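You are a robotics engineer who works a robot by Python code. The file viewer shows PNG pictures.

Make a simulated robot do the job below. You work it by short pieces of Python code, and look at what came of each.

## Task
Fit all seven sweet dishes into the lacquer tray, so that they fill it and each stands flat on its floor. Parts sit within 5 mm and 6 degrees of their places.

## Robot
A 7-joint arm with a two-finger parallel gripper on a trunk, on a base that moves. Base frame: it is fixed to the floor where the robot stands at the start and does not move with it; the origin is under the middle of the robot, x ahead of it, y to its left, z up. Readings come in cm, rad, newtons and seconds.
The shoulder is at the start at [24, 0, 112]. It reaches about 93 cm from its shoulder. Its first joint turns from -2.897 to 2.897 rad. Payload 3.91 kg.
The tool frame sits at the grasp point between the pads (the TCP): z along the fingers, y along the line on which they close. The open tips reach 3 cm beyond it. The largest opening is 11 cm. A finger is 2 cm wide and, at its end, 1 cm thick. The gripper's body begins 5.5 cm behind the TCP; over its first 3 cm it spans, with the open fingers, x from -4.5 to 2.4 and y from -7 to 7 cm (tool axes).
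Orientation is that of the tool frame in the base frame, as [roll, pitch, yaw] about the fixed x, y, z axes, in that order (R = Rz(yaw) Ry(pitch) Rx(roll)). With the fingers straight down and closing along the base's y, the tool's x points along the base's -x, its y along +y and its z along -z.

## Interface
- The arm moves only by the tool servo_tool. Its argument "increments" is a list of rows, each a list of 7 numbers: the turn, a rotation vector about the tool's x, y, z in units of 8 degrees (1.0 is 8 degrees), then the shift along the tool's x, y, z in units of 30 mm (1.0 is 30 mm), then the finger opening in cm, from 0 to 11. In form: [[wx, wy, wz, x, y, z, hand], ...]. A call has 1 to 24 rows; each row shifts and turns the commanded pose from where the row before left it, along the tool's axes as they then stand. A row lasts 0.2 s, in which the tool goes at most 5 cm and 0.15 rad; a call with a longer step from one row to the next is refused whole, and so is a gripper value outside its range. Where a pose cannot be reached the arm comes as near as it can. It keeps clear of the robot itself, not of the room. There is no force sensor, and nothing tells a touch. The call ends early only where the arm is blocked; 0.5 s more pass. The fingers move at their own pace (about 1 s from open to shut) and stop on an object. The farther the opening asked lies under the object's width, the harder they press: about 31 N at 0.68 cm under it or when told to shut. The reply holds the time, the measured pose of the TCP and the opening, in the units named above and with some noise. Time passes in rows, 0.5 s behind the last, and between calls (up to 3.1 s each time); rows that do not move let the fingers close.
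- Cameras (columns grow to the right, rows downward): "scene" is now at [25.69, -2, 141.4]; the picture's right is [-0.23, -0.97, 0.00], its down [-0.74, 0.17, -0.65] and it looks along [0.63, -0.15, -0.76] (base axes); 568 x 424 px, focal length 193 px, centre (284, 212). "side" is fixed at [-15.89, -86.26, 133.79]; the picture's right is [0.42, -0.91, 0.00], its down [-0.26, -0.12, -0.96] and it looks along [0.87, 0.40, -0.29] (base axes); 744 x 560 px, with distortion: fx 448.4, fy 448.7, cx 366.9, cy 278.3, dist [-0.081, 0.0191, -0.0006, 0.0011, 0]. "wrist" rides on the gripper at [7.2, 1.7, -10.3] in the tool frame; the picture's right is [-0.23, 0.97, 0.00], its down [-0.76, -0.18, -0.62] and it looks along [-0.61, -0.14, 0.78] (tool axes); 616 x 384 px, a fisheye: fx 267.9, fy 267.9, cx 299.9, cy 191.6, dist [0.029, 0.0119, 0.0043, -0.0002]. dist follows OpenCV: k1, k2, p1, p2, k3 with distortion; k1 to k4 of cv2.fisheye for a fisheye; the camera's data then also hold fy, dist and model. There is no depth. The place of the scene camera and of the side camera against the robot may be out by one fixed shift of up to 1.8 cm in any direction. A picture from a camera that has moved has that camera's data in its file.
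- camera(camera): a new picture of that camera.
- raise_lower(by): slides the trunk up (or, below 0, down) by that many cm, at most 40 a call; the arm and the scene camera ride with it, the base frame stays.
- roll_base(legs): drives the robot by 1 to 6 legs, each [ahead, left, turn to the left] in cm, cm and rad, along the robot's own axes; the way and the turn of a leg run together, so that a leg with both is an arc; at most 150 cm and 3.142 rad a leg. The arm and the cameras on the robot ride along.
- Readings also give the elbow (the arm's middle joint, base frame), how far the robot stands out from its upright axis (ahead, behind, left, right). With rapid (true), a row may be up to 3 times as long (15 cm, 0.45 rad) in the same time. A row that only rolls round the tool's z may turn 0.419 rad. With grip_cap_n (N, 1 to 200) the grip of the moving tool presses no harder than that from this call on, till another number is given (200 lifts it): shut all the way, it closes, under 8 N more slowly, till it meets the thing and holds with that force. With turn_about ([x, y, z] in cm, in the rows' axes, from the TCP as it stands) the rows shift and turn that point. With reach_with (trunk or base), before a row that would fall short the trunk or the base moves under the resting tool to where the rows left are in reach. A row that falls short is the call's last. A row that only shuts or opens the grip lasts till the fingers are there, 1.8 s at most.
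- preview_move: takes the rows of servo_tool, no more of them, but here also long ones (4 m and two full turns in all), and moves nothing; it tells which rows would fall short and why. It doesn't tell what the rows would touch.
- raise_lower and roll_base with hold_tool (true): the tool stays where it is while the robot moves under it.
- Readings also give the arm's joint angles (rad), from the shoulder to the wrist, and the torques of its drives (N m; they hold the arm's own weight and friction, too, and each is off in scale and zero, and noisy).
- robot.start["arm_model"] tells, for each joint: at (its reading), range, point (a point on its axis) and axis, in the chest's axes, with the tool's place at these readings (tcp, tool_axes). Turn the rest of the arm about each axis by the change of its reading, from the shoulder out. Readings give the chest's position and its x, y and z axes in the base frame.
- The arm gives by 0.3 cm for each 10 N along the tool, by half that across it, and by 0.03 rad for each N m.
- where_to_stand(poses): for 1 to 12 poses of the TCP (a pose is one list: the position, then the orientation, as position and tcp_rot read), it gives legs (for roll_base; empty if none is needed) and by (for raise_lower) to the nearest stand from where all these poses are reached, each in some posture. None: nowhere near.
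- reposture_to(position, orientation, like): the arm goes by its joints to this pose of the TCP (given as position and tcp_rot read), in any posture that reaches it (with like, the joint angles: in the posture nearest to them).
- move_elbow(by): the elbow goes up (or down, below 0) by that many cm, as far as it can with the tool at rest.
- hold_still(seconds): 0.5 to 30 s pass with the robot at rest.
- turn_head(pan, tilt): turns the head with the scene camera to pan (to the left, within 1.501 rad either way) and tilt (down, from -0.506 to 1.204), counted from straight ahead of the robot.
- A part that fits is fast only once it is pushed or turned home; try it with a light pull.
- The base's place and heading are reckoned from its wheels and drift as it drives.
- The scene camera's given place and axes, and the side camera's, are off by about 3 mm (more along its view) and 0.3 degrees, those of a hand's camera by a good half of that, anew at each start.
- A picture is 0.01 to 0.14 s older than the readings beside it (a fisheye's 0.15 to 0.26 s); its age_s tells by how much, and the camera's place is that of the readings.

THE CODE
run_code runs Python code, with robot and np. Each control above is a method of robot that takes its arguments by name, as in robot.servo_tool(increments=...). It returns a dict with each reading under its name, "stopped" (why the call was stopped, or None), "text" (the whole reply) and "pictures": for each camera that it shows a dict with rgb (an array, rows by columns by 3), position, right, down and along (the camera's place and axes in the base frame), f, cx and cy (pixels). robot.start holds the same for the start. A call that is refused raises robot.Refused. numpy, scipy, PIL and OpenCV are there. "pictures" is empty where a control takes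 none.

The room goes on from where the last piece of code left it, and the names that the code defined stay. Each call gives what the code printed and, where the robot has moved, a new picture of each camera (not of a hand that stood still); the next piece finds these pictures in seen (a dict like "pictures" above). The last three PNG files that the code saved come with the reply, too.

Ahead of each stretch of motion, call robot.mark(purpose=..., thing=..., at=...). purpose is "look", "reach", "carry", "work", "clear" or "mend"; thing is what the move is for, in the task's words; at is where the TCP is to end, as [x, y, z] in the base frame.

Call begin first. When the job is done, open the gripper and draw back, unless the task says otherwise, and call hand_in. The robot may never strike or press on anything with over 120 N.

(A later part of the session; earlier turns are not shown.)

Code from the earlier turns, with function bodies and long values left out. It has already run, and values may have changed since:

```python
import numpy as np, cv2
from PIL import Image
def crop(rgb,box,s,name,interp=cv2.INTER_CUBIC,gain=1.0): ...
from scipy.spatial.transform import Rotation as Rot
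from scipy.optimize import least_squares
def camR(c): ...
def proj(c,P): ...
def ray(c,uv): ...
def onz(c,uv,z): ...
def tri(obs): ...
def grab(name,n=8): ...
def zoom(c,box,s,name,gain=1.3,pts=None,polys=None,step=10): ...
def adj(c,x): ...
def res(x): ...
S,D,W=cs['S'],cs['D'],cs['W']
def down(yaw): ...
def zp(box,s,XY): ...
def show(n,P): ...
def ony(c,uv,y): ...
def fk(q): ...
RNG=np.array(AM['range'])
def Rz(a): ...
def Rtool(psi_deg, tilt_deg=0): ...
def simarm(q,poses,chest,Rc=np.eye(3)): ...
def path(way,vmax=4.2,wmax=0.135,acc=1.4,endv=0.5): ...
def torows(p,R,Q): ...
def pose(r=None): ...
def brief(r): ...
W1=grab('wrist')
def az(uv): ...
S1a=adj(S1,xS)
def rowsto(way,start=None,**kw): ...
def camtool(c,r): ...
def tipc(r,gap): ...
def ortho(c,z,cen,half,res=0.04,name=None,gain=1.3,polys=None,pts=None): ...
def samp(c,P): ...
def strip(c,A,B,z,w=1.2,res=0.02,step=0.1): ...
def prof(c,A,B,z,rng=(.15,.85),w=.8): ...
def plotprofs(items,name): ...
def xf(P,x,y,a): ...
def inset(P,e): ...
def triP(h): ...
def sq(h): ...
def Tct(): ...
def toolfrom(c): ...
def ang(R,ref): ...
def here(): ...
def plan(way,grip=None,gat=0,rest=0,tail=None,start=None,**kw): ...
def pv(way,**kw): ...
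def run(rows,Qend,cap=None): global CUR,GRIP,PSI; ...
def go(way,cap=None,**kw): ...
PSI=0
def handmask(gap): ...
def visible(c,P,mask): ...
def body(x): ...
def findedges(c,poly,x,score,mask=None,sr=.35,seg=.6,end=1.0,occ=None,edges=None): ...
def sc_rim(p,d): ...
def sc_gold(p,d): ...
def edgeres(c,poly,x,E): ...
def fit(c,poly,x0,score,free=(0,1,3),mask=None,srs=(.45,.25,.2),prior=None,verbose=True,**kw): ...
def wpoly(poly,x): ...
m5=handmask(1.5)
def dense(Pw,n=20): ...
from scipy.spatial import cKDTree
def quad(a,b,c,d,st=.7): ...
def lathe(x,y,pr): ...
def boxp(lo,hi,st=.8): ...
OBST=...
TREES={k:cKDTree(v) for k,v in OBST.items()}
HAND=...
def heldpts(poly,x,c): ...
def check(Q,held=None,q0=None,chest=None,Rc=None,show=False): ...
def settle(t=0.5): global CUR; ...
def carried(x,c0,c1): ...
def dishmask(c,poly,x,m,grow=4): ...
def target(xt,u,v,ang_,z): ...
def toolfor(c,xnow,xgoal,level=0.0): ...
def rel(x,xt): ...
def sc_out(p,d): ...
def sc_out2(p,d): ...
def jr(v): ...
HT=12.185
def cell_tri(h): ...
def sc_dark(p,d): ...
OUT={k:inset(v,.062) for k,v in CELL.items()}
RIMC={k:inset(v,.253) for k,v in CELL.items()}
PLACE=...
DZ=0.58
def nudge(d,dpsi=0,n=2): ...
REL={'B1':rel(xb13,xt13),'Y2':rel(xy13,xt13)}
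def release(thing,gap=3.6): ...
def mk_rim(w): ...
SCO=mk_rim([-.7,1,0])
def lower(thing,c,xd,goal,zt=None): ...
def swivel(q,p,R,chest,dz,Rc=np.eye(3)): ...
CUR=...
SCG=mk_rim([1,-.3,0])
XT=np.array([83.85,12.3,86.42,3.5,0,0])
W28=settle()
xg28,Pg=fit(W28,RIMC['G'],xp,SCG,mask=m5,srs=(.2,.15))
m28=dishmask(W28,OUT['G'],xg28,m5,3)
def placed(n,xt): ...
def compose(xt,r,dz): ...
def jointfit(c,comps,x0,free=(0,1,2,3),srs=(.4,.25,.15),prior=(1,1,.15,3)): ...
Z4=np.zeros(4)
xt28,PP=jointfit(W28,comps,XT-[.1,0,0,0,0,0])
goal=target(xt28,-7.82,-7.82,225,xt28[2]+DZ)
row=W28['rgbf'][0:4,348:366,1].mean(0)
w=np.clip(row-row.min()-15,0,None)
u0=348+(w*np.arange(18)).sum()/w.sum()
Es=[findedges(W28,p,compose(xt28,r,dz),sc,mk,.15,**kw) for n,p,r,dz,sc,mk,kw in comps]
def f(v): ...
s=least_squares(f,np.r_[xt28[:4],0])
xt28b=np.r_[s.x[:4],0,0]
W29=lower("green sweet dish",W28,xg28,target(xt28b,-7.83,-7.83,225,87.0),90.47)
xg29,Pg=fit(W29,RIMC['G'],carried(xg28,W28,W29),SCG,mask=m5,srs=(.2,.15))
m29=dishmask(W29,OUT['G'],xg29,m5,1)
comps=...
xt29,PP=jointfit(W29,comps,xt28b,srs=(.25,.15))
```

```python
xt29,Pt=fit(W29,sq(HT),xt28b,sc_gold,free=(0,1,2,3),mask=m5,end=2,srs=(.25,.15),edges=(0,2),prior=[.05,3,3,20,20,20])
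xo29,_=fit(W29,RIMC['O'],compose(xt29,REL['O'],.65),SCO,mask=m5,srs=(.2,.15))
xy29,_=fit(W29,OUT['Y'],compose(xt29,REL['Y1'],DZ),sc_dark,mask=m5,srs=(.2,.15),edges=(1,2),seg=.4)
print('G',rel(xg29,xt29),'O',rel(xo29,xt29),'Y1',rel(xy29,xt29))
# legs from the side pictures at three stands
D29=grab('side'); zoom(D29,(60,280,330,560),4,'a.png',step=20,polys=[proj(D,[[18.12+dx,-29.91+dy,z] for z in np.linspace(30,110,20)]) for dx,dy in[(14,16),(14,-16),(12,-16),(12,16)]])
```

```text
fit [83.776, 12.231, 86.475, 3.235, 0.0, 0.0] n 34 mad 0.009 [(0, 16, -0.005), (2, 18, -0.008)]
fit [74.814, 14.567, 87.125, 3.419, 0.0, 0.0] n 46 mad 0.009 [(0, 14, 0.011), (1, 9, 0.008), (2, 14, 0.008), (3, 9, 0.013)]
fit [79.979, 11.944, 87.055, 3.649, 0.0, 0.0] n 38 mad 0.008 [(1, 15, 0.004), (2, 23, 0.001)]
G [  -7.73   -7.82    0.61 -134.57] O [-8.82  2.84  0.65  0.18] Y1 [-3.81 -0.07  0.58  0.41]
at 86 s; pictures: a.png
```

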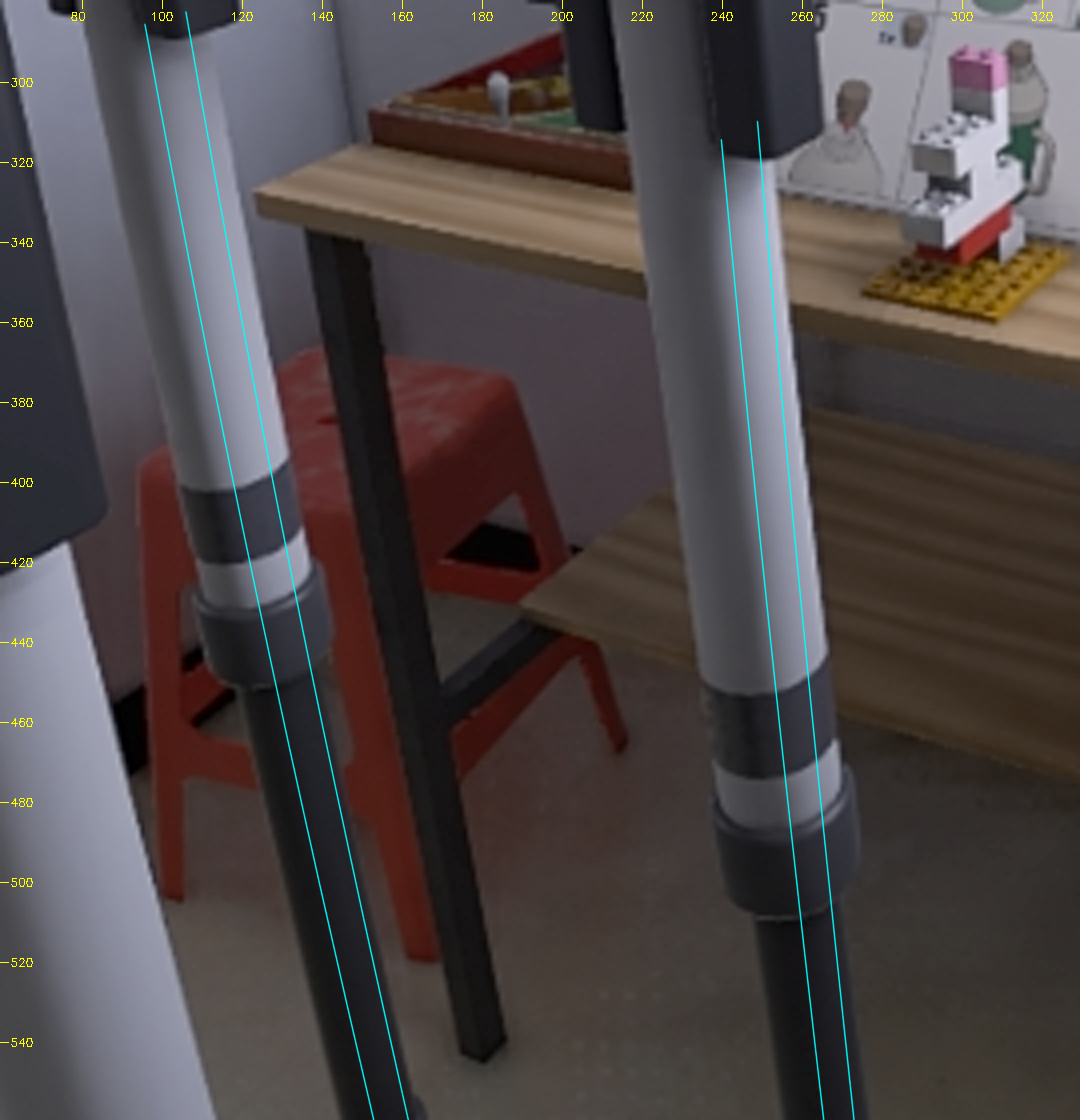

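```python
REL['G']=np.array([-7.77,-7.79,.6,-134.8]); REL['Y1']=np.array([-3.81,-.04,.58,.1])
simarm0=simarm
DR=[0,0.5]
def simarm(q,poses,chest,Rc=np.eye(3)):
    out=[]; q=np.array(q,float)
    for ps in poses:
        if DR[0]>0:
            t,Rt,pts,axs=fk(q); J=np.vstack([np.cross(axs,(t-pts)/100).T,axs.T]); n=np.linalg.svd(J)[2][-1]
            g=np.maximum(0,DR[1]-(q-RNG[:,0]))-np.maximum(0,DR[1]-(RNG[:,1]-q)); g[3]=0
            q=q+n*np.clip(DR[0]*(n@g),-.15,.15)
        o=simarm0(q,[ps],chest,Rc)[0]; q=o[0]; out.append(o)
    return out
cA=np.array([26.75,-21.7,116.4]); cM=np.array([32.1,-30.15,116.5])
CASES=[([-1.656,1.721,0.925,2.225,1.025,1.963,2.412],cA,[(62.71,-5.83,118.66,0),(69,-38,113,0),(78.5,-59,104,0),(80.7,-62.7,96,0)],120.37),
([0.122,1.628,1.796,1.445,1.484,1.358,1.585],cA,[(76,-65,89.64,0),(75.8,-64.8,94,0),(73,-59,104,10),(69.5,-50,107.8,32)],128.65),
([-0.347,1.906,1.456,2.004,1.22,1.532,0.908],cA,[(69.5,-50,107.8,32),(66.5,-25,108.5,88),(70,-3,106,132),(80,11,101,168),(89.5,13.1,96,180.3),(91.4,13.1,93.6,180.8)],117.36),
([-1.134,1.581,1.73,1.403,1.532,1.422,-0.281],cA+[0,0,.5],[(90.3,3.1,90.7,180.5),(90.3,3.1,94.6,180.5),(80,3.5,100.5,178),(69,-8,105,174),(66.5,-27,105.5,171),(69,-40.5,102,170),(71.4,-43.7,97,170),(71.6,-43.9,94.5,170)],124.1),
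([-0.436,1.735,1.857,2.1,1.569,1.246,-1.47],cA+[0,0,.5],[(71.6,-44,89.8,170),(71.4,-44.1,93.5,170),(68.5,-45,102,170),(66.5,-38,108,170),(66.3,-22,108,170),(68.5,0,104,170),(73.5,13,98,170.7),(74.9,14.8,93.7,170.7)],114.12),
([-1.475,1.45,1.599,1.597,1.691,1.539,-0.124],cA,[(80.1,12.1,90.6,179.6),(80,12,94.5,179.6),(73,3,102,165),(67.5,-14,106.5,142),(68,-34,107,118),(77,-51,107,97),(85,-56.5,106.5,88)],124.06),
([0.016,2.145,2.059,1.365,0.876,1.299,0.473],cM,[(90.3,-64.8,106.3,88),(95.3,-65.4,100,88),(96.4,-65.9,94.3,88)],123.29),
([0.089,1.737,2.053,1.1,1.187,1.232,0.524],cM,[(96.4,-65.7,89.7,88),(96,-66,94,88),(87,-64.5,104.5,95),(75.3,-50.5,109.3,117),(72,-29,109.7,145),(71.3,-9,105.7,172),(73.8,2,99.3,187),(76,4,93.8,189.4)],116.66)]
PS=[[(x[:3],Rtool(x[3])) for x in path([(*w,0,0) for w in wy],vmax=4.7,wmax=.145)] for _,_,wy,_ in CASES]
for m in (.25,.35,.5,.7):
    for k in (.1,.3,1,3):
        DR[:]=[k,m]; e=np.array([simarm(c[0],ps,c[1])[-1][1][3][2]-c[3] for c,ps in zip(CASES,PS)]); print(m,k,e,round(float(np.sqrt((e**2).mean())),2))
print('handle end',ony(S,[(507,388)],-70))
```

```text
0.25 0.1 [ 3.65  1.43  0.94  2.56 -0.23 -0.97  2.04  4.93] 2.56
0.25 0.3 [ 2.63  1.29  0.78  2.07 -0.35 -0.97  1.68  3.13] 1.84
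0.25 1 [ 0.64  0.89  0.51  1.11 -0.67 -0.97  0.61  0.03] 0.75
0.25 3 [-0.02  0.34  0.36  0.52 -1.16 -0.97 -0.88 -1.47] 0.85
0.35 0.1 [ 3.21  1.    0.26  1.67 -0.38 -0.75  1.88  4.22] 2.13
0.35 0.3 [ 1.39  0.13 -0.6   0.16 -0.26 -0.47  1.21  1.19] 0.83
0.35 1 [-1.44 -1.8  -1.17 -1.85  0.67 -0.39 -0.63 -1.06] 1.24
0.35 3 [-2.   -2.93 -1.04 -2.55  1.05 -0.54 -2.23 -0.62] 1.83
0.5 0.1 [ 2.32  0.07 -0.45 -0.29  0.17 -0.42  1.52  2.28] 1.3
0.5 0.3 [-0.65 -1.83 -0.47 -3.64  2.06 -0.53  0.38  0.61] 1.67
0.5 1 [-1.62 -3.56 -0.29 -5.48  3.71 -0.31 -3.11  1.23] 2.97
0.5 3 [-1.51 -3.29 -0.16 -5.5   3.53 -0.03 -4.65  1.63] 3.16
0.7 0.1 [ 1.79 -0.31 -0.45 -1.35  0.56 -0.33  0.55  1.59] 1.03
0.7 0.3 [-0.86 -2.3  -0.37 -4.51  2.84 -0.57 -1.81  0.7 ] 2.2
0.7 1 [-1.59 -3.65 -0.07 -5.49  3.92 -0.35 -4.26  1.32] 3.19
0.7 3 [-1.46 -3.72  0.18 -3.9   4.32 -0.03 -5.26  1.52] 3.16
handle end [[  7.88 -70.    59.01]]
at 86 s; pictures: none, as the robot has not moved
```

```python
DR[:]=[.6,.3]
way1=[(76.3,4,94.4,189.6,0),(72.5,-5,103,165,0),(71.5,-22,106,120,0),(72.5,-42,106,70,0),(76,-60,105.5,20,0),(77,-64,105,9,0)]
rows,Q,_=plan(way1,vmax=4.85,wmax=.148,acc=1.8); o=check(Q); pv(way1,vmax=4.85,wmax=.148,acc=1.8)
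b0=np.array(CUR['robot x, y, heading']); bB=np.array([45.5,-46.5,.105])
def chestat(b): return np.r_[b[:2]+xf([[14,0]],0,0,np.degrees(b[2]))[0],116.5],Rz(b[2])
q=swivel(o[-1][0],Q[-1,:3],Rtool(9),np.array(CUR['chest position']),10); print('elbow before/after',o[-1][1][3],fk(q)[2][3]+CUR['chest position'],q)
for f_ in np.linspace(0,1,6):
    ch,Rc=chestat(b0+(bB-b0)*f_); t,Rt,pts,_=fk(q); p=Rc@t+ch; P=pts@Rc.T+ch
    arm=np.r_[np.linspace(P[1],P[3],15),np.linspace(P[3],P[5],15)]; hand=HAND@(Rc@Rt).T+p
    print(p,P[3],{k:(round(T_.query(arm)[0].min()-5,1),round(T_.query(hand)[0].min(),1)) for k,T_ in TREES.items() if k in('card1','card3','jug','flask','wall')})
Q2=path([(*p,15,0,0),(113.5,-75.3,99,15,0,0),(115,-75.4,94.3,15,0,0),(115,-75.4,89.8,15,0,0)]); o2=check(Q2,q0=q,chest=ch,Rc=Rc,show=True)
heldB=(np.r_[dense(wpoly(OUT['B'],[115,-75.4,86.25,180.6,0,0])),dense(wpoly(OUT['B'],[115,-75.4,83.7,180.6,0,0]))]-[115,-75.4,89.8])@Rtool(15)
wayB=[(115,-75.4,89.8,15),(114.3,-75.4,94,15),(109,-74,107,18),(103,-68,117.5,28),(102,-50,120,48),(101,-27,120,70),(96,-3,119.3,92),(87,15,108,106),(83.6,20,97,108),(83.4,20.1,93.8,108),(83.4,20.1,90.6,108)]
Q3=path([(*w,0,0) for w in wayB],vmax=4.85,wmax=.147); check(Q3,heldB,q0=o2[-1][0],chest=ch,Rc=Rc,show=True);
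```

```text
26 rows, clearances [(('hand', 'rabbit'), (5.0, 11)), (('hand', 'card1'), (5.5, 3))]
end q [-0.17  1.72  1.46  1.83  1.4   1.64  1.3 ] elbow [ 77.74 -27.98 122.34] max e 0.0 q range [-1.79  1.55  1.29  1.83  1.25  1.49 -0.32] [-0.17  1.76  1.67  2.45  1.62  1.65  1.3 ]
26 rows; every row is in reach
elbow before/after [ 77.74 -27.98 122.34] [ 76.14 -27.98 128.68] [-0.16  1.91  1.61  1.83  1.25  1.45  1.34]
[ 76.88 -64.13 104.8 ] [ 76.2  -28.11 128.48] {'card1': (np.float64(18.3), np.float64(13.2)), 'card3': (np.float64(38.3), np.float64(31.3)), 'flask': (np.float64(21.5), np.float64(10.5)), 'jug': (np.float64(26.8), np.float64(17.4)), 'wall': (np.float64(39.5), np.float64(41.2))}
[ 83.09 -66.15 104.8 ] [ 81.62 -30.15 128.48] {'card1': (np.float64(14.7), np.float64(10.7)), 'card3': (np.float64(33.1), np.float64(26.2)), 'flask': (np.float64(20.6), np.float64(9.3)), 'jug': (np.float64(23.0), np.float64(13.4)), 'wall': (np.float64(34.3), np.float64(35.0))}
[ 89.28 -68.15 104.8 ] [ 87.01 -32.2  128.48] {'card1': (np.float64(12.5), np.float64(10.8)), 'card3': (np.float64(28.0), np.float64(21.4)), 'flask': (np.float64(21.3), np.float64(10.8)), 'jug': (np.float64(20.2), np.float64(10.5)), 'wall': (np.float64(29.0), np.float64(28.8))}
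[ 95.44 -70.14 104.8 ] [ 92.38 -34.24 128.48] {'card1': (np.float64(12.0), np.float64(13.6)), 'card3': (np.float64(23.2), np.float64(17.1)), 'flask': (np.float64(23.2), np.float64(13.6)), 'jug': (np.float64(18.8), np.float64(8.3)), 'wall': (np.float64(23.1), np.float64(22.6))}
[101.56 -72.11 104.8 ] [ 97.72 -36.29 128.48] {'card1': (np.float64(10.5), np.float64(16.9)), 'card3': (np.float64(18.8), np.float64(13.1)), 'flask': (np.float64(26.3), np.float64(15.8)), 'jug': (np.float64(18.9), np.float64(8.9)), 'wall': (np.float64(17.2), np.float64(16.5))}
[107.66 -74.07 104.8 ] [103.03 -38.34 128.48] {'card1': (np.float64(8.8), np.float64(21.0)), 'card3': (np.float64(15.2), np.float64(10.1)), 'flask': (np.float64(30.2), np.float64(19.8)), 'jug': (np.float64(20.4), np.float64(11.3)), 'wall': (np.float64(11.2), np.float64(10.4))}
0 [108.5  -74.27 104.3   15.     0.  ] [-0.16  1.89  1.61  1.8   1.26  1.46  1.36] [103.31 -38.6  127.8 ] 0.0
3 [114.16 -75.35  97.61  15.     0.  ] [-0.08  1.78  1.73  1.62  1.37  1.4   1.48] [104.74 -40.82 123.35] 0.0
6 [115.   -75.4   90.63  15.     0.  ] [-0.06  1.68  1.82  1.58  1.46  1.32  1.49] [105.32 -41.61 119.65] 0.0
7 [115.  -75.4  89.8  15.    0. ] [-0.05  1.67  1.83  1.58  1.47  1.31  1.49] [105.37 -41.7  119.21] 0.0
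8 rows, clearances [(('arm', 'card1'), (3.1, 7)), (('hand', 'wall'), (3.2, 7)), (('arm', 'card3'), (3.3, 7)), (('arm', 'wall'), (4.0, 7))]
end q [-0.05  1.67  1.83  1.58  1.47  1.31  1.49] elbow [105.37 -41.7  119.21] max e 0.0 q range [-0.16  1.67  1.61  1.58  1.26  1.31  1.36] [-0.05  1.89  1.83  1.8   1.47  1.46  1.49]
0 [114.85 -75.4   90.96  15.     0.  ] [-0.06  1.69  1.82  1.59  1.45  1.32  1.48] [105.3  -41.54 119.85] 0.0
3 [111.61 -74.88 101.56  16.14   0.  ] [-0.12  1.84  1.67  1.71  1.31  1.44  1.41] [104.06 -39.71 125.79] 0.0
6 [105.18 -71.47 113.76  22.55   0.  ] [-0.26  2.    1.41  1.87  1.11  1.59  1.21] [100.94 -35.62 132.05] 0.0
9 [102.37 -59.59 119.34  37.99   0.  ] [-0.61  1.96  1.13  2.05  1.01  1.75  1.  ] [ 96.09 -24.91 131.69] 0.0
12 [101.8  -45.33 120.    52.7    0.  ] [-1.02  1.87  1.    2.15  0.99  1.85  1.03] [ 86.56 -14.66 128.87] 0.0
15 [101.25 -31.04 120.    66.23   0.  ] [-1.39  1.83  1.01  2.1   1.04  1.89  1.22] [ 74.87  -9.98 127.53] 0.0
18 [ 99.57 -16.86 119.88  79.54   0.  ] [-1.65  1.85  1.11  1.92  1.13  1.88  1.45] [ 66.31  -9.84 128.05] 0.0
21 [ 96.01  -3.03 119.3   91.97   0.  ] [-1.77  1.89  1.26  1.65  1.21  1.84  1.67] [ 62.39 -10.74 128.92] 0.0
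24 [ 90.62   8.89 114.   101.88   0.  ] [-1.81  1.85  1.42  1.39  1.32  1.76  1.84] [ 60.97 -10.35 126.83] 0.0
27 [ 85.35  17.62 104.11 107.13   0.  ] [-1.8   1.71  1.56  1.16  1.44  1.64  2.01] [ 61.18  -9.14 121.7 ] 0.0
30 [ 83.4   20.1   93.48 108.     0.  ] [-1.78  1.57  1.65  1.06  1.53  1.5   2.08] [ 61.59  -8.66 116.26] 0.0
32 [ 83.4  20.1  90.6 108.    0. ] [-1.77  1.53  1.67  1.05  1.55  1.47  2.08] [ 61.78  -8.66 114.8 ] 0.0
33 rows, clearances [(('dish', 'card2'), (2.9, 32)), (('hand', 'wall'), (3.3, 0)), (('dish', 'card1'), (3.5, 20)), (('arm', 'card1'), (3.6, 0)), (('arm', 'card3'), (3.9, 0)), (('dish', 'card3'), (4.0, 4)), (('arm', 'wall'), (4.1, 0)), (('dish', 'wall'), (4.7, 0)), (('hand', 'card1'), (7.3, 20))]
end q [-1.77  1.53  1.67  1.05  1.55  1.47  2.08] elbow [ 61.78  -8.66 114.8 ] max e 0.0 q range [-1.81  1.53  0.99  1.05  0.99  1.32  0.99] [-0.06  2.02  1.82  2.15  1.55  1.89  2.08]
at 86 s; pictures: scene, wrist, side
```

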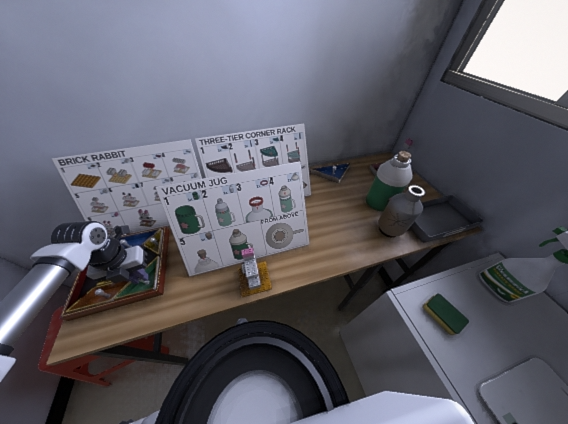

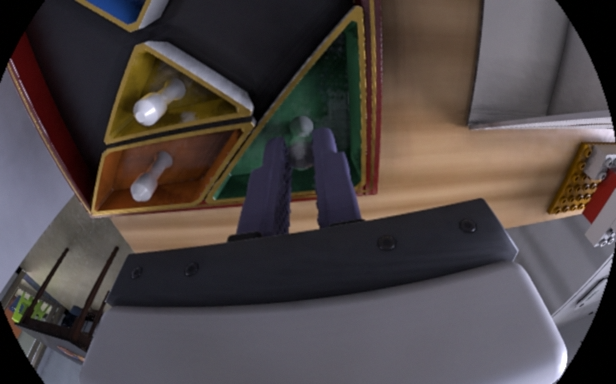

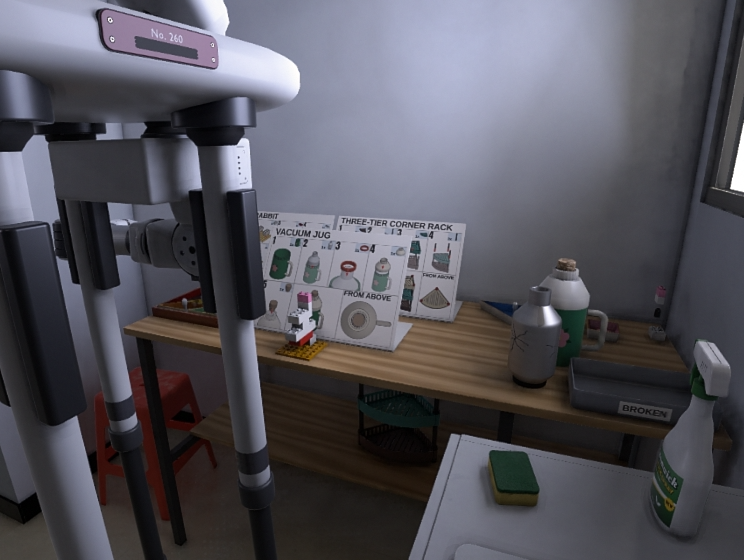

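```python
W30=release("green sweet dish")
robot.mark(purpose="reach",thing="rear large blue sweet dish",at=[115,-75.4,89.8])
way1=[(76.3,4,94.4,189.6,0),(72.5,-5,103,168,0),(71.5,-22,106,128,0),(72.5,-42,106,84,0),(76,-60,105,42,0),(77,-64,104,33,0)]
rows,Q,_=plan(way1,vmax=4.85,wmax=.148,acc=1.8); check(Q); run(rows,Q[-1])
if not CUR['stopped']:
    CUR=robot.move_elbow(by=12); brief(CUR)
if not CUR['stopped'] and CUR['elbow'][2]>128:
    CUR=robot.roll_base(legs=[[26.4,-18.0,0.108]]); brief(CUR); print(CUR['text']); PSI+=6
W31=grab('wrist'); zoom(W31,(0,0,616,384),2.5,'a.png',step=20,gain=1.5)
```

```text
{'stopped': None, 'time_s': 87.0, 'position': [76.55, 4.32, 90.51], 'tcp_rot': [3.137, 0.003, 0.171], 'finger_gap': 3.65, 'joint angles': [-1.714, 1.531, 1.688, 1.845, 1.637, 1.471, -0.311], 'elbow': [40.68, 5.97, 114.72], 'chest position': [32.07, -30.08, 116.7], 'robot x, y, heading': [18.12, -29.91, -0.005]}
tool [76.46  4.25 90.47] err [ 0.05  0.14 -0.05] [-0.4   0.14 -0.02] torq [-0.19, 15.02, -8.11, 0.01, 0.15, -0.01, 0.04]
23 rows, clearances [(('hand', 'rabbit'), (5.0, 10)), (('hand', 'card1'), (5.6, 3))]
end q [-0.17  1.73  1.49  1.84  1.39  1.6   0.88] elbow [ 77.65 -27.88 122.81] max e 0.0 q range [-1.79  1.55  1.29  1.84  1.24  1.49 -0.32] [-0.17  1.79  1.67  2.44  1.62  1.64  0.88]
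{'stopped': None, 'time_s': 92.1, 'position': [77.12, -64.19, 103.58], 'tcp_rot': [-3.141, 0.004, -2.566], 'finger_gap': 3.65, 'joint angles': [-0.166, 1.738, 1.496, 1.836, 1.391, 1.602, 0.881], 'elbow': [77.82, -27.99, 122.61], 'chest position': [32.06, -30.13, 116.32], 'robot x, y, heading': [18.12, -29.91, -0.005]}
tool [ 77.03 -64.3  103.58] err [ 0.03 -0.3  -0.42] [ 0.15 -0.1  -0.03] torq [0.06, 15.15, -8.31, -1.26, 0.07, -0.08, 0.05]
{'stopped': None, 'time_s': 93.3, 'position': [77.08, -64.18, 103.63], 'tcp_rot': [3.138, 0.006, -2.565], 'finger_gap': 3.65, 'joint angles': [-0.133, 2.114, 1.803, 1.838, 1.084, 1.243, 1.0], 'elbow': [73.28, -29.71, 134.04], 'chest position': [32.1, -30.25, 116.35], 'robot x, y, heading': [18.12, -29.91, -0.005]}
{'stopped': 'stopped in leg 1: the robot was blocked; the commanded pose is now the measured one', 'time_s': 101.0, 'position': [89.63, -68.66, 103.69], 'tcp_rot': [3.139, 0.006, -2.519], 'finger_gap': 3.65, 'joint angles': [-0.134, 2.11, 1.801, 1.838, 1.086, 1.246, 1.0], 'elbow': [84.62, -34.48, 134.31], 'chest position': [43.19, -36.84, 116.29], 'robot x, y, heading': [29.04, -37.43, 0.037]}
time_s: 101.0
position: [89.63, -68.66, 103.69]
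tcp_rot: [3.139, 0.006, -2.519]
finger_gap: 3.65
joint angles: [-0.134, 2.11, 1.801, 1.838, 1.086, 1.246, 1.0]
joint torques: [-0.09, 14.24, -6.68, -4.07, 0.11, 0.01, 0.09]
elbow: [84.62, -34.48, 134.31]
trunk travel left (down, up): [-67.9, 0.3]
robot x, y, heading: [29.04, -37.43, 0.037]
stands out: [65.0, 34.0, 34.0, 39.7]
chest position: [43.19, -36.84, 116.29]
chest axes: [[0.9993, 0.0365, -0.0005], [-0.0365, 0.9993, 0.0], [0.0005, 0.0, 1.0]]
head pan, tilt: [-0.227, 0.862]
stopped in leg 1: the robot was blocked; the commanded pose is now the measured one
at 101 s; pictures: scene, wrist, side, a.png
```

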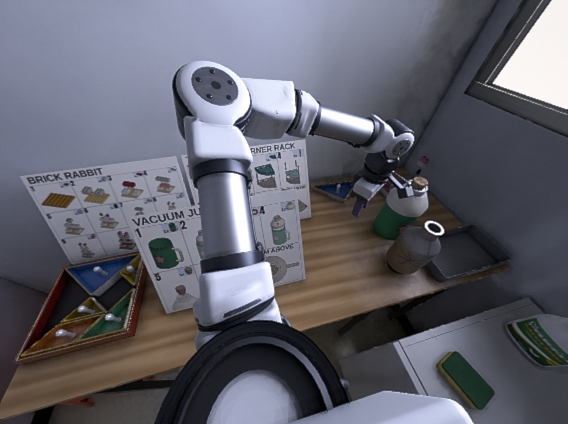

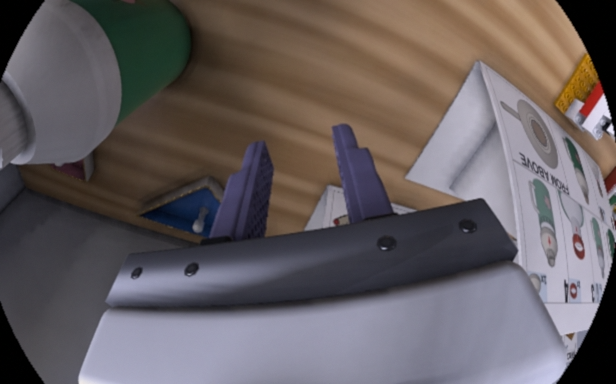

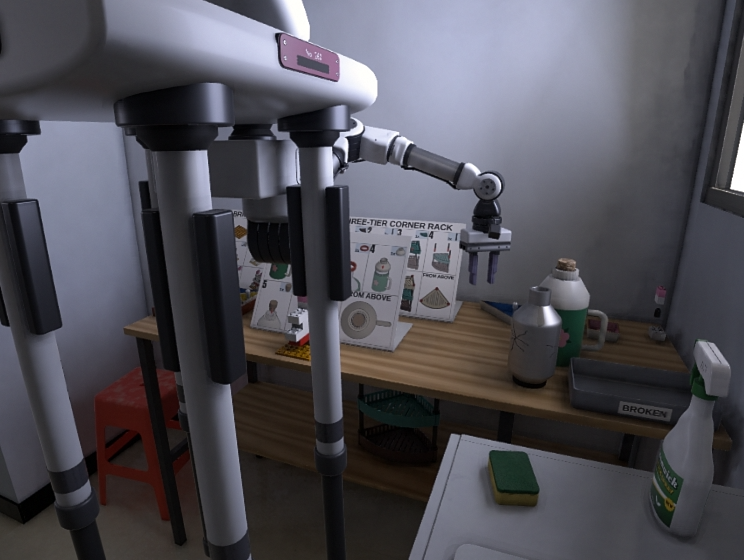

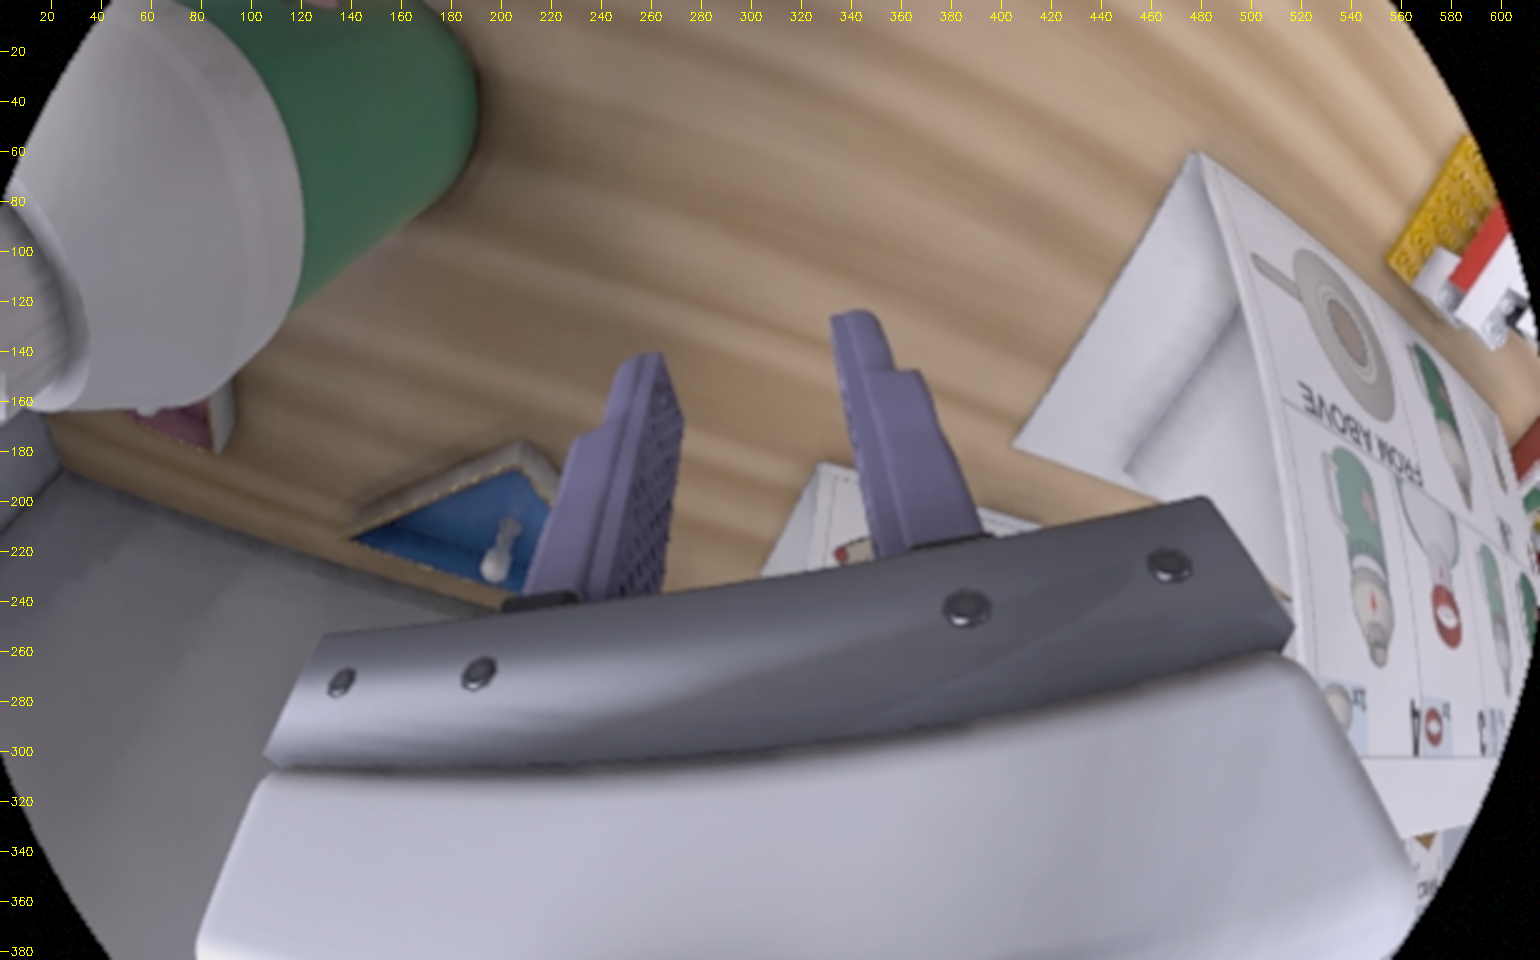

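```python
b=np.array(CUR['robot x, y, heading'])
def ws(poses):
    r=robot.where_to_stand(poses=poses); legs=r['legs']
    if legs is None: return None
    x=b.copy()
    for l in legs: x[:2]+=xf([l[:2]],0,0,np.degrees(x[2]+l[2]/2))[0]; x[2]+=l[2]
    return np.round(x,2).tolist(),legs,r['by']
def ps(x,y,z,psi,tilt=0): return [float(x),float(y),float(z),*map(float,Rot.from_matrix(Rtool(psi,tilt)).as_euler('xyz'))]
for p in [(115,-75.4),(110.6,-97.8),(120,-38),(128,-38),(136,-38),(144,-38),(155,-38),(55,-105),(55,-115),(55,-125),(55,-135),(30,-130),(100,-100),(105,-90)]:
    print(p,ws([ps(*p,95,45)]))
D31=grab('side'); S31=grab('scene')
d=np.abs(D31['rgbf']-D29['rgbf']).mean(2); Image.fromarray(np.clip(cv2.resize(d[200:560,340:744],None,fx=3,fy=3)*8,0,255).astype(np.uint8)).save('a.png')
zoom(S31,(0,160,568,424),2.7,'b.png',gain=1.5,step=20);
```

```text
(115, -75.4) ([43.75, -29.38, -0.22], [[15.0, 7.5, 0.0], [0.0, 0.0, -0.262]], 0.0)
(110.6, -97.8) None
(120, -38) ([43.75, -29.38, 0.04], [[15.0, 7.5, 0.0]], 0.0)
(128, -38) ([43.75, -29.38, 0.04], [[15.0, 7.5, 0.0]], 0.0)
(136, -38) ([43.75, -29.38, 0.04], [[15.0, 7.5, 0.0]], 0.0)
(144, -38) None
(155, -38) None
(55, -105) ([28.76, -29.94, -1.01], [[0.0, 7.5, 0.0], [0.0, 0.0, -1.047]], 0.0)
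(55, -115) ([36.26, -29.66, -1.01], [[7.5, 7.5, 0.0], [0.0, 0.0, -1.047]], 0.0)
(55, -125) None
(55, -135) None
(30, -130) None
(100, -100) None
(105, -90) ([43.75, -29.38, -0.22], [[15.0, 7.5, 0.0], [0.0, 0.0, -0.262]], 0.0)
at 101 s; pictures: scene, wrist, side, a.png, b.png
```

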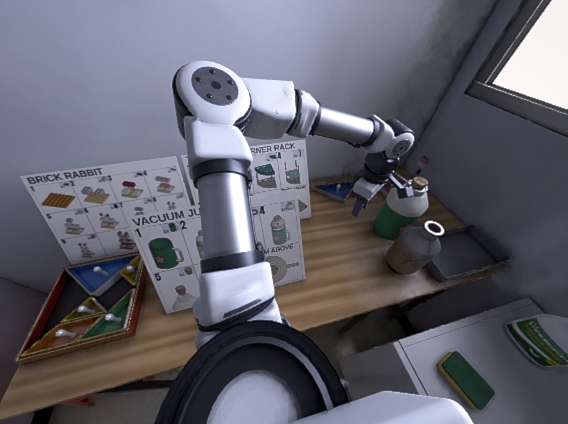

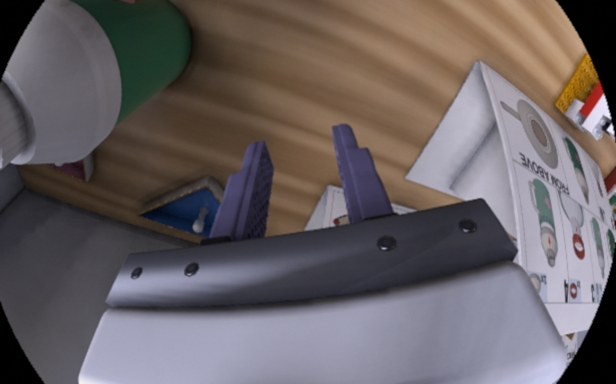

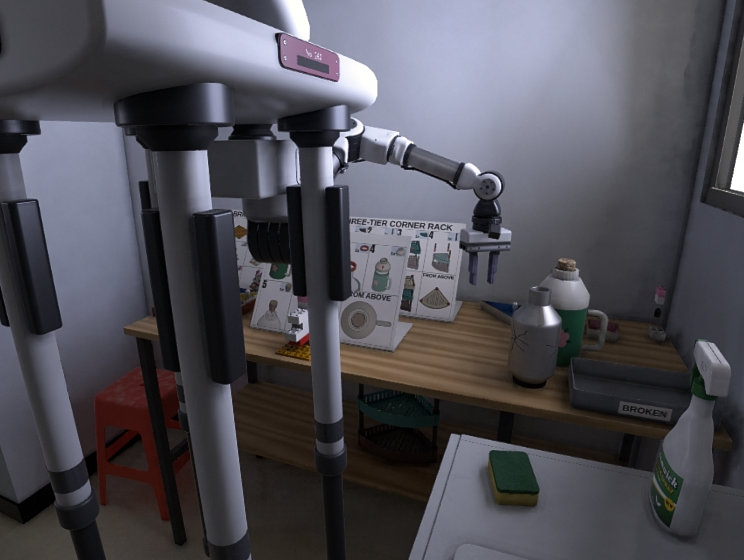

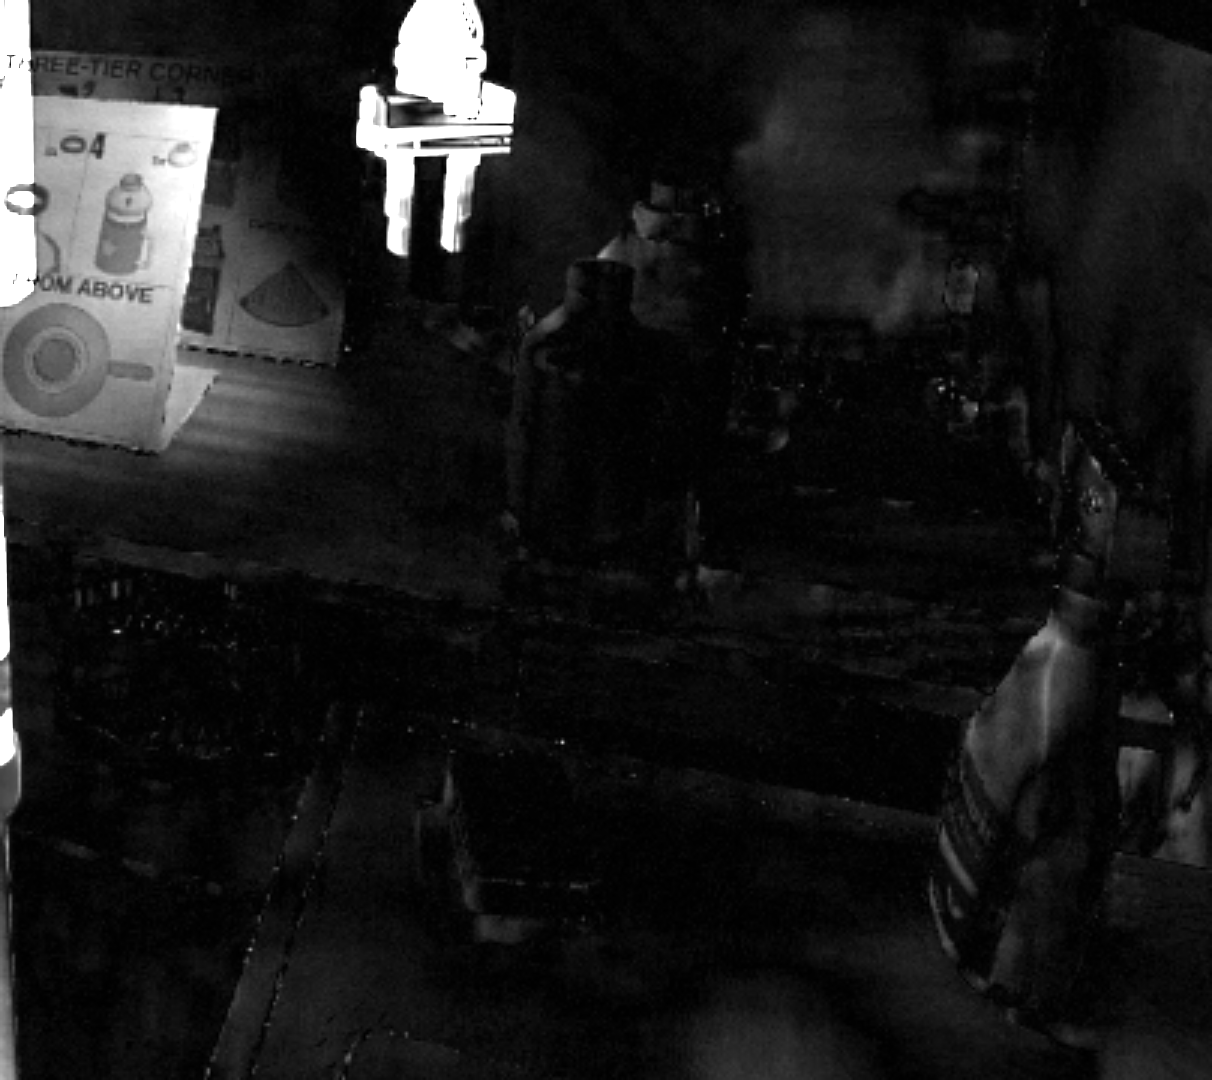

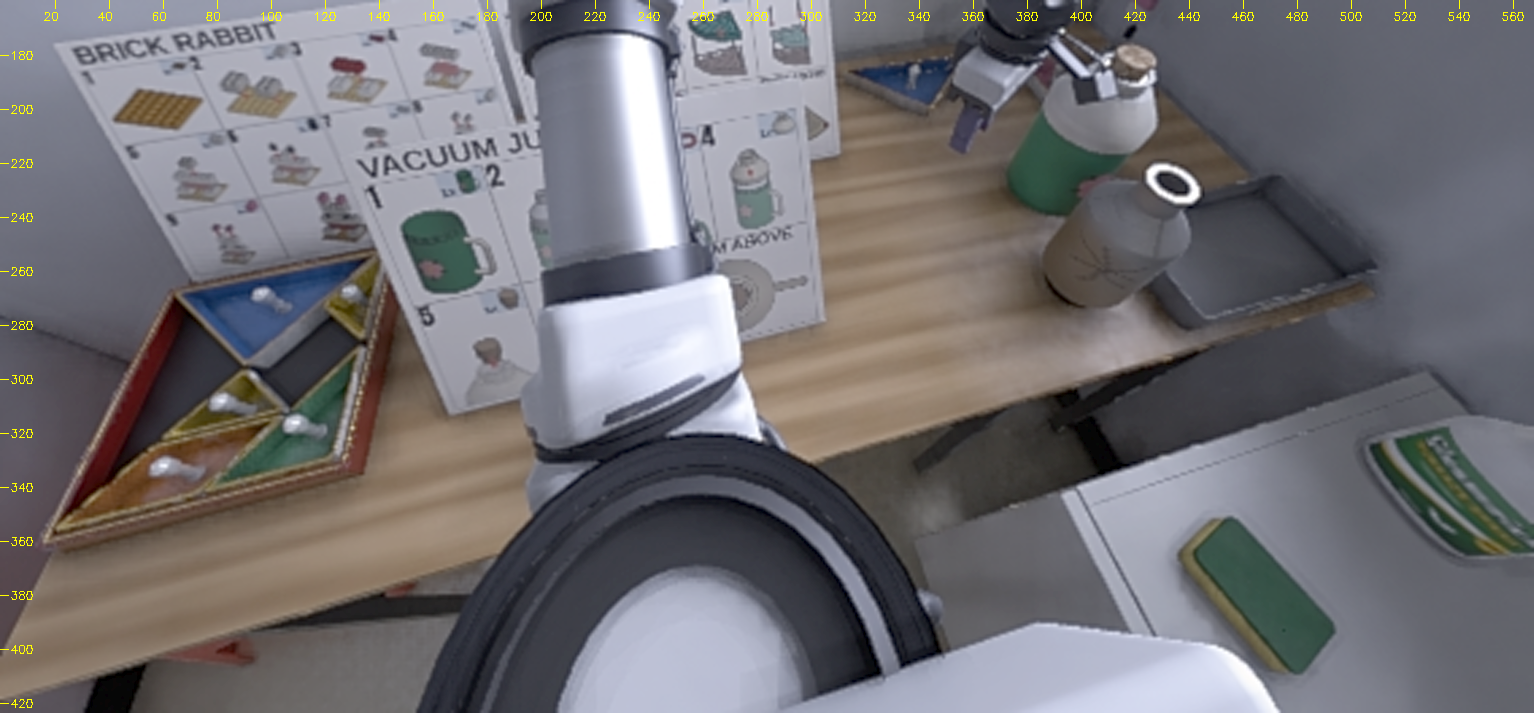

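```python
zoom(D31,(575,305,635,345),20,'a.png',gain=1.8,step=5)
Pp=onz(D,[(587.6,318.9),(618.4,324.1),(618.9,332.6),(587.1,328.4)],86.25); show('P side',Pp)
print('W31 knob B2',onz(W31,[(197.3,226)],87.65),'P corner',onz(W31,[(86,180)],86.25),'card corners',onz(W31,[(478,60),(327,184.5)],83.7))
print('W1 P corners',onz(W1,zp((30,110),6,[(450,1043),(375,972),(300,970)]),86.25),'S1',onz(S1a,zp((300,130),8,[(640,207),(688,262)]),86.25))
def pv_stand(bs,way,step=14):
    b=np.array(CUR['robot x, y, heading']); dth=b[2]-bs[2]; Rr=Rz(dth)
    W_=[]
    for w in way:
        p=Rr@(np.array(w[:3])-[bs[0],bs[1],0])+[b[0],b[1],0]; W_.append([*p,w[3]+np.degrees(dth),w[4],3.6])
    p,R=here(); rows=torows(p,R,np.array(W_)); return robot.preview_move(increments=rows)['text']
wayB=[(110,-75,101,20,0),(115,-75.4,94,15,0),(115,-75.4,89.8,15,0),(114.3,-75.4,94,15,0),(109,-74,107,18,0),(102,-68,117.5,28,0),(99,-50,120,48,0),(98,-27,120,70,0),(95,-3,119.3,92,0),(87,15,108,106,0),(83.6,20,97,108,0),(83.4,20.1,90.6,108,0)]
for bs in [(38,-35,0.04),(38,-35,-.17),(41,-35,-.17),(44,-35,-.17),(45,-35,-.26)]: print(bs,pv_stand(bs,wayB))
```

```text
P side [[114.8, -95.2, 86.2], [114.1, -103.1, 86.2], [107.6, -102.7, 86.2], [107.3, -94.9, 86.2]] sides [7.93 6.46 7.81 7.51] mean [110.97 -98.95  86.25]
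W31 knob B2 [[113.88 -75.05  87.65]] P corner [[113.74 -94.97  86.25]] card corners [[ 77.74 -50.13  83.7 ]
 [102.35 -59.25  83.7 ]]
W1 P corners [[ 115.32  -95.73   86.25]
 [ 107.72  -95.48   86.25]
 [ 107.2  -103.44   86.25]] S1 [[114.84 -94.81  86.25]
 [108.54 -94.43  86.25]]
(38, -35, 0.04) every row is in reach
(38, -35, -0.17) every row is in reach
(41, -35, -0.17) every row is in reach
(44, -35, -0.17) would fall short: row 10, 11, 12 (row 10: the arm would meet the robot's body; short by 14.3 cm and 0.14 rad; another posture of the arm reaches the last pose; with reach_with the robot looks for a place from which the rows are in reach)
(45, -35, -0.26) would fall short: row 9, 10, 11, 12 (row 9: the arm would meet the robot's body; short by 7.9 cm and 0.122 rad; another posture of the arm reaches the last pose; with reach_with the robot looks for a place from which the rows are in reach)
at 101 s; pictures: scene, wrist, side, a.png
```

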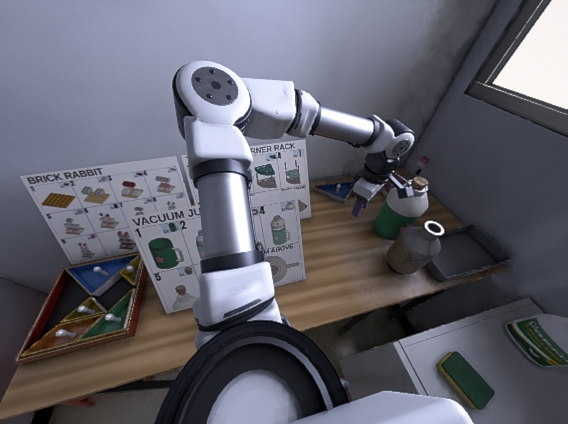

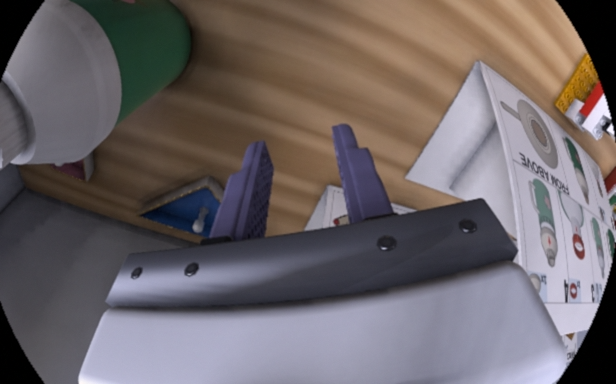

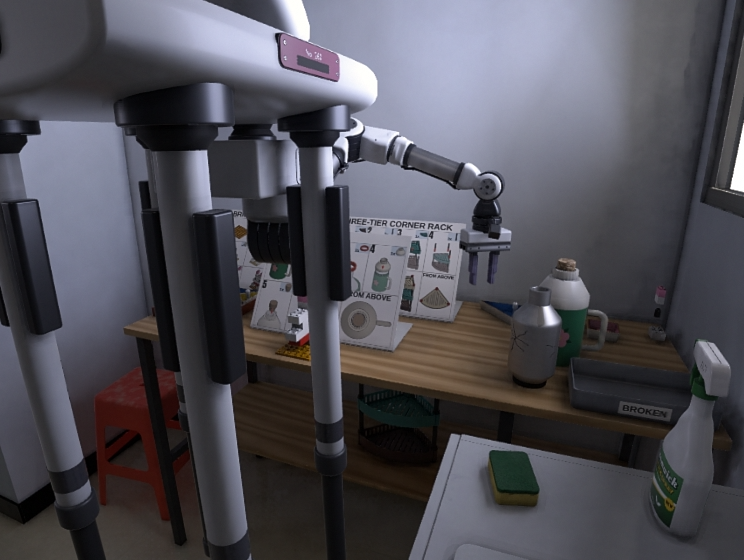

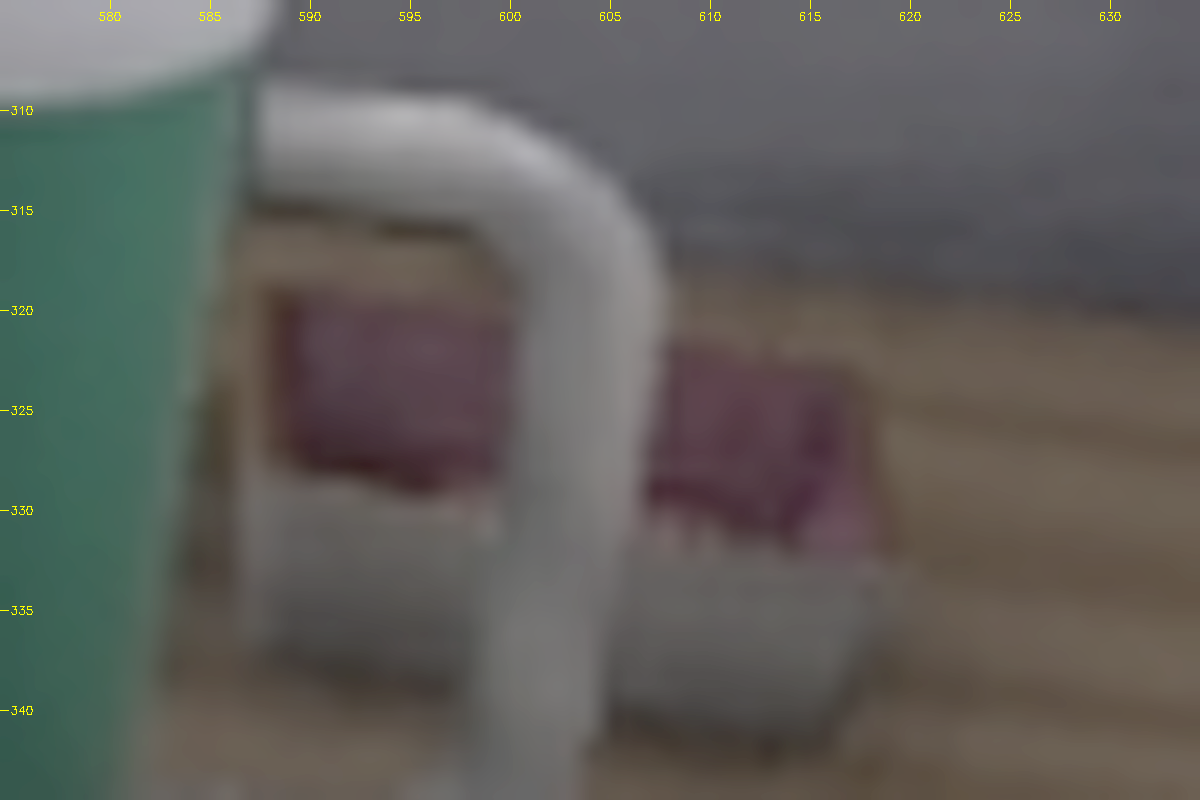

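```python
SH=np.array([-.7,.2,0])
for k in OBST: TREES[k]=cKDTree(OBST[k]+SH)
wayB=[(110,-75,101,20,0),(114.3,-75.2,94,15,0),(114.3,-75.2,89.8,15,0),(113.6,-75.2,94,15,0),(108,-74,107,18,0),(101,-68,117.5,28,0),(98,-50,120,48,0),(97,-27,120,70,0),(94,-3,119.3,92,0),(86.3,15,108,106,0),(82.9,20,97,108,0),(82.7,20.2,90.6,108,0)]
def wayPf(t,psi): return [(100,-70,108,90,t/2),(107,-84,102,psi,t),(110,-97,96,psi,t),(110.3,-98.9,89.8,psi,t),(110,-97.5,95,psi,t),(107,-83,103,psi,t),(101,-66,117.5,psi-8,t),(98,-48,120,psi-15,t),(97,-27,120,psi-22,t),(93,-6,119.3,psi-30,t),(86,5,108,psi-38,t),(83.6,6.6,97,psi-39.5,t),(83.6,6.6,90.6,psi-39.5,t)]
for bs in [(38,-35,-.1),(38,-35,-.17),(40,-35,-.12),(41,-35,-.17),(36,-35.3,-.26),(38,-35,-.26),(43,-35,-.05)]:
    sh=np.array(bs[:2])+24*np.array([np.cos(bs[2]),np.sin(bs[2])])
    print(bs,'dP',round(np.linalg.norm(sh-[110.3,-98.9]),1),'B:',pv_stand(bs,wayB)[:110])
    for t in (20,25): print('    P',t,pv_stand(bs,wayPf(t,129))[:120])
```

```text
(38, -35, -0.1) dP 78.3 B: every row is in reach
    P 20 every row is in reach
    P 25 every row is in reach
(38, -35, -0.17) dP 77.1 B: every row is in reach
    P 20 would fall short: row 12, 13 (row 12: the arm would meet the robot's body; short by 3.4 cm and 0.0 rad; another posture 
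    P 25 every row is in reach
(40, -35, -0.12) dP 76.7 B: every row is in reach
    P 20 would fall short: row 12, 13 (row 12: the arm would meet the robot's body; short by 8.3 cm and 0.017 rad; another postur
    P 25 would fall short: row 12, 13 (row 12: the arm would meet the robot's body; short by 5.7 cm and 0.0 rad; another posture 
(41, -35, -0.17) dP 75.3 B: every row is in reach
    P 20 would fall short: row 11, 12, 13 (row 11: the arm would meet the robot's body; short by 7.5 cm and 0.07 rad; another pos
    P 25 would fall short: row 11, 12, 13 (row 11: the arm would meet the robot's body; short by 7.3 cm and 0.052 rad; another po
(36, -35.3, -0.26) dP 76.9 B: every row is in reach
    P 20 would fall short: row 12 (row 12: the arm would meet the robot's body; short by 0.8 cm and 0.0 rad; another posture of t
    P 25 every row is in reach
(38, -35, -0.26) dP 75.8 B: every row is in reach
    P 20 would fall short: row 11, 12, 13 (row 11: the arm would meet the robot's body; short by 5.3 cm and 0.035 rad; another po
    P 25 would fall short: row 11, 12, 13 (row 11: the arm would meet the robot's body; short by 3.9 cm and 0.035 rad; another po
(43, -35, -0.05) dP 76.2 B: every row is in reach
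    P 20 would fall short: row 11, 12, 13 (row 11: the arm would meet the robot's body; short by 1.7 cm and 0.017 rad; another po
    P 25 would fall short: row 11, 12, 13 (row 11: the arm would meet the robot's body; short by 1.0 cm and 0.0 rad; another post
at 101 s; pictures: scene, wrist, side
```

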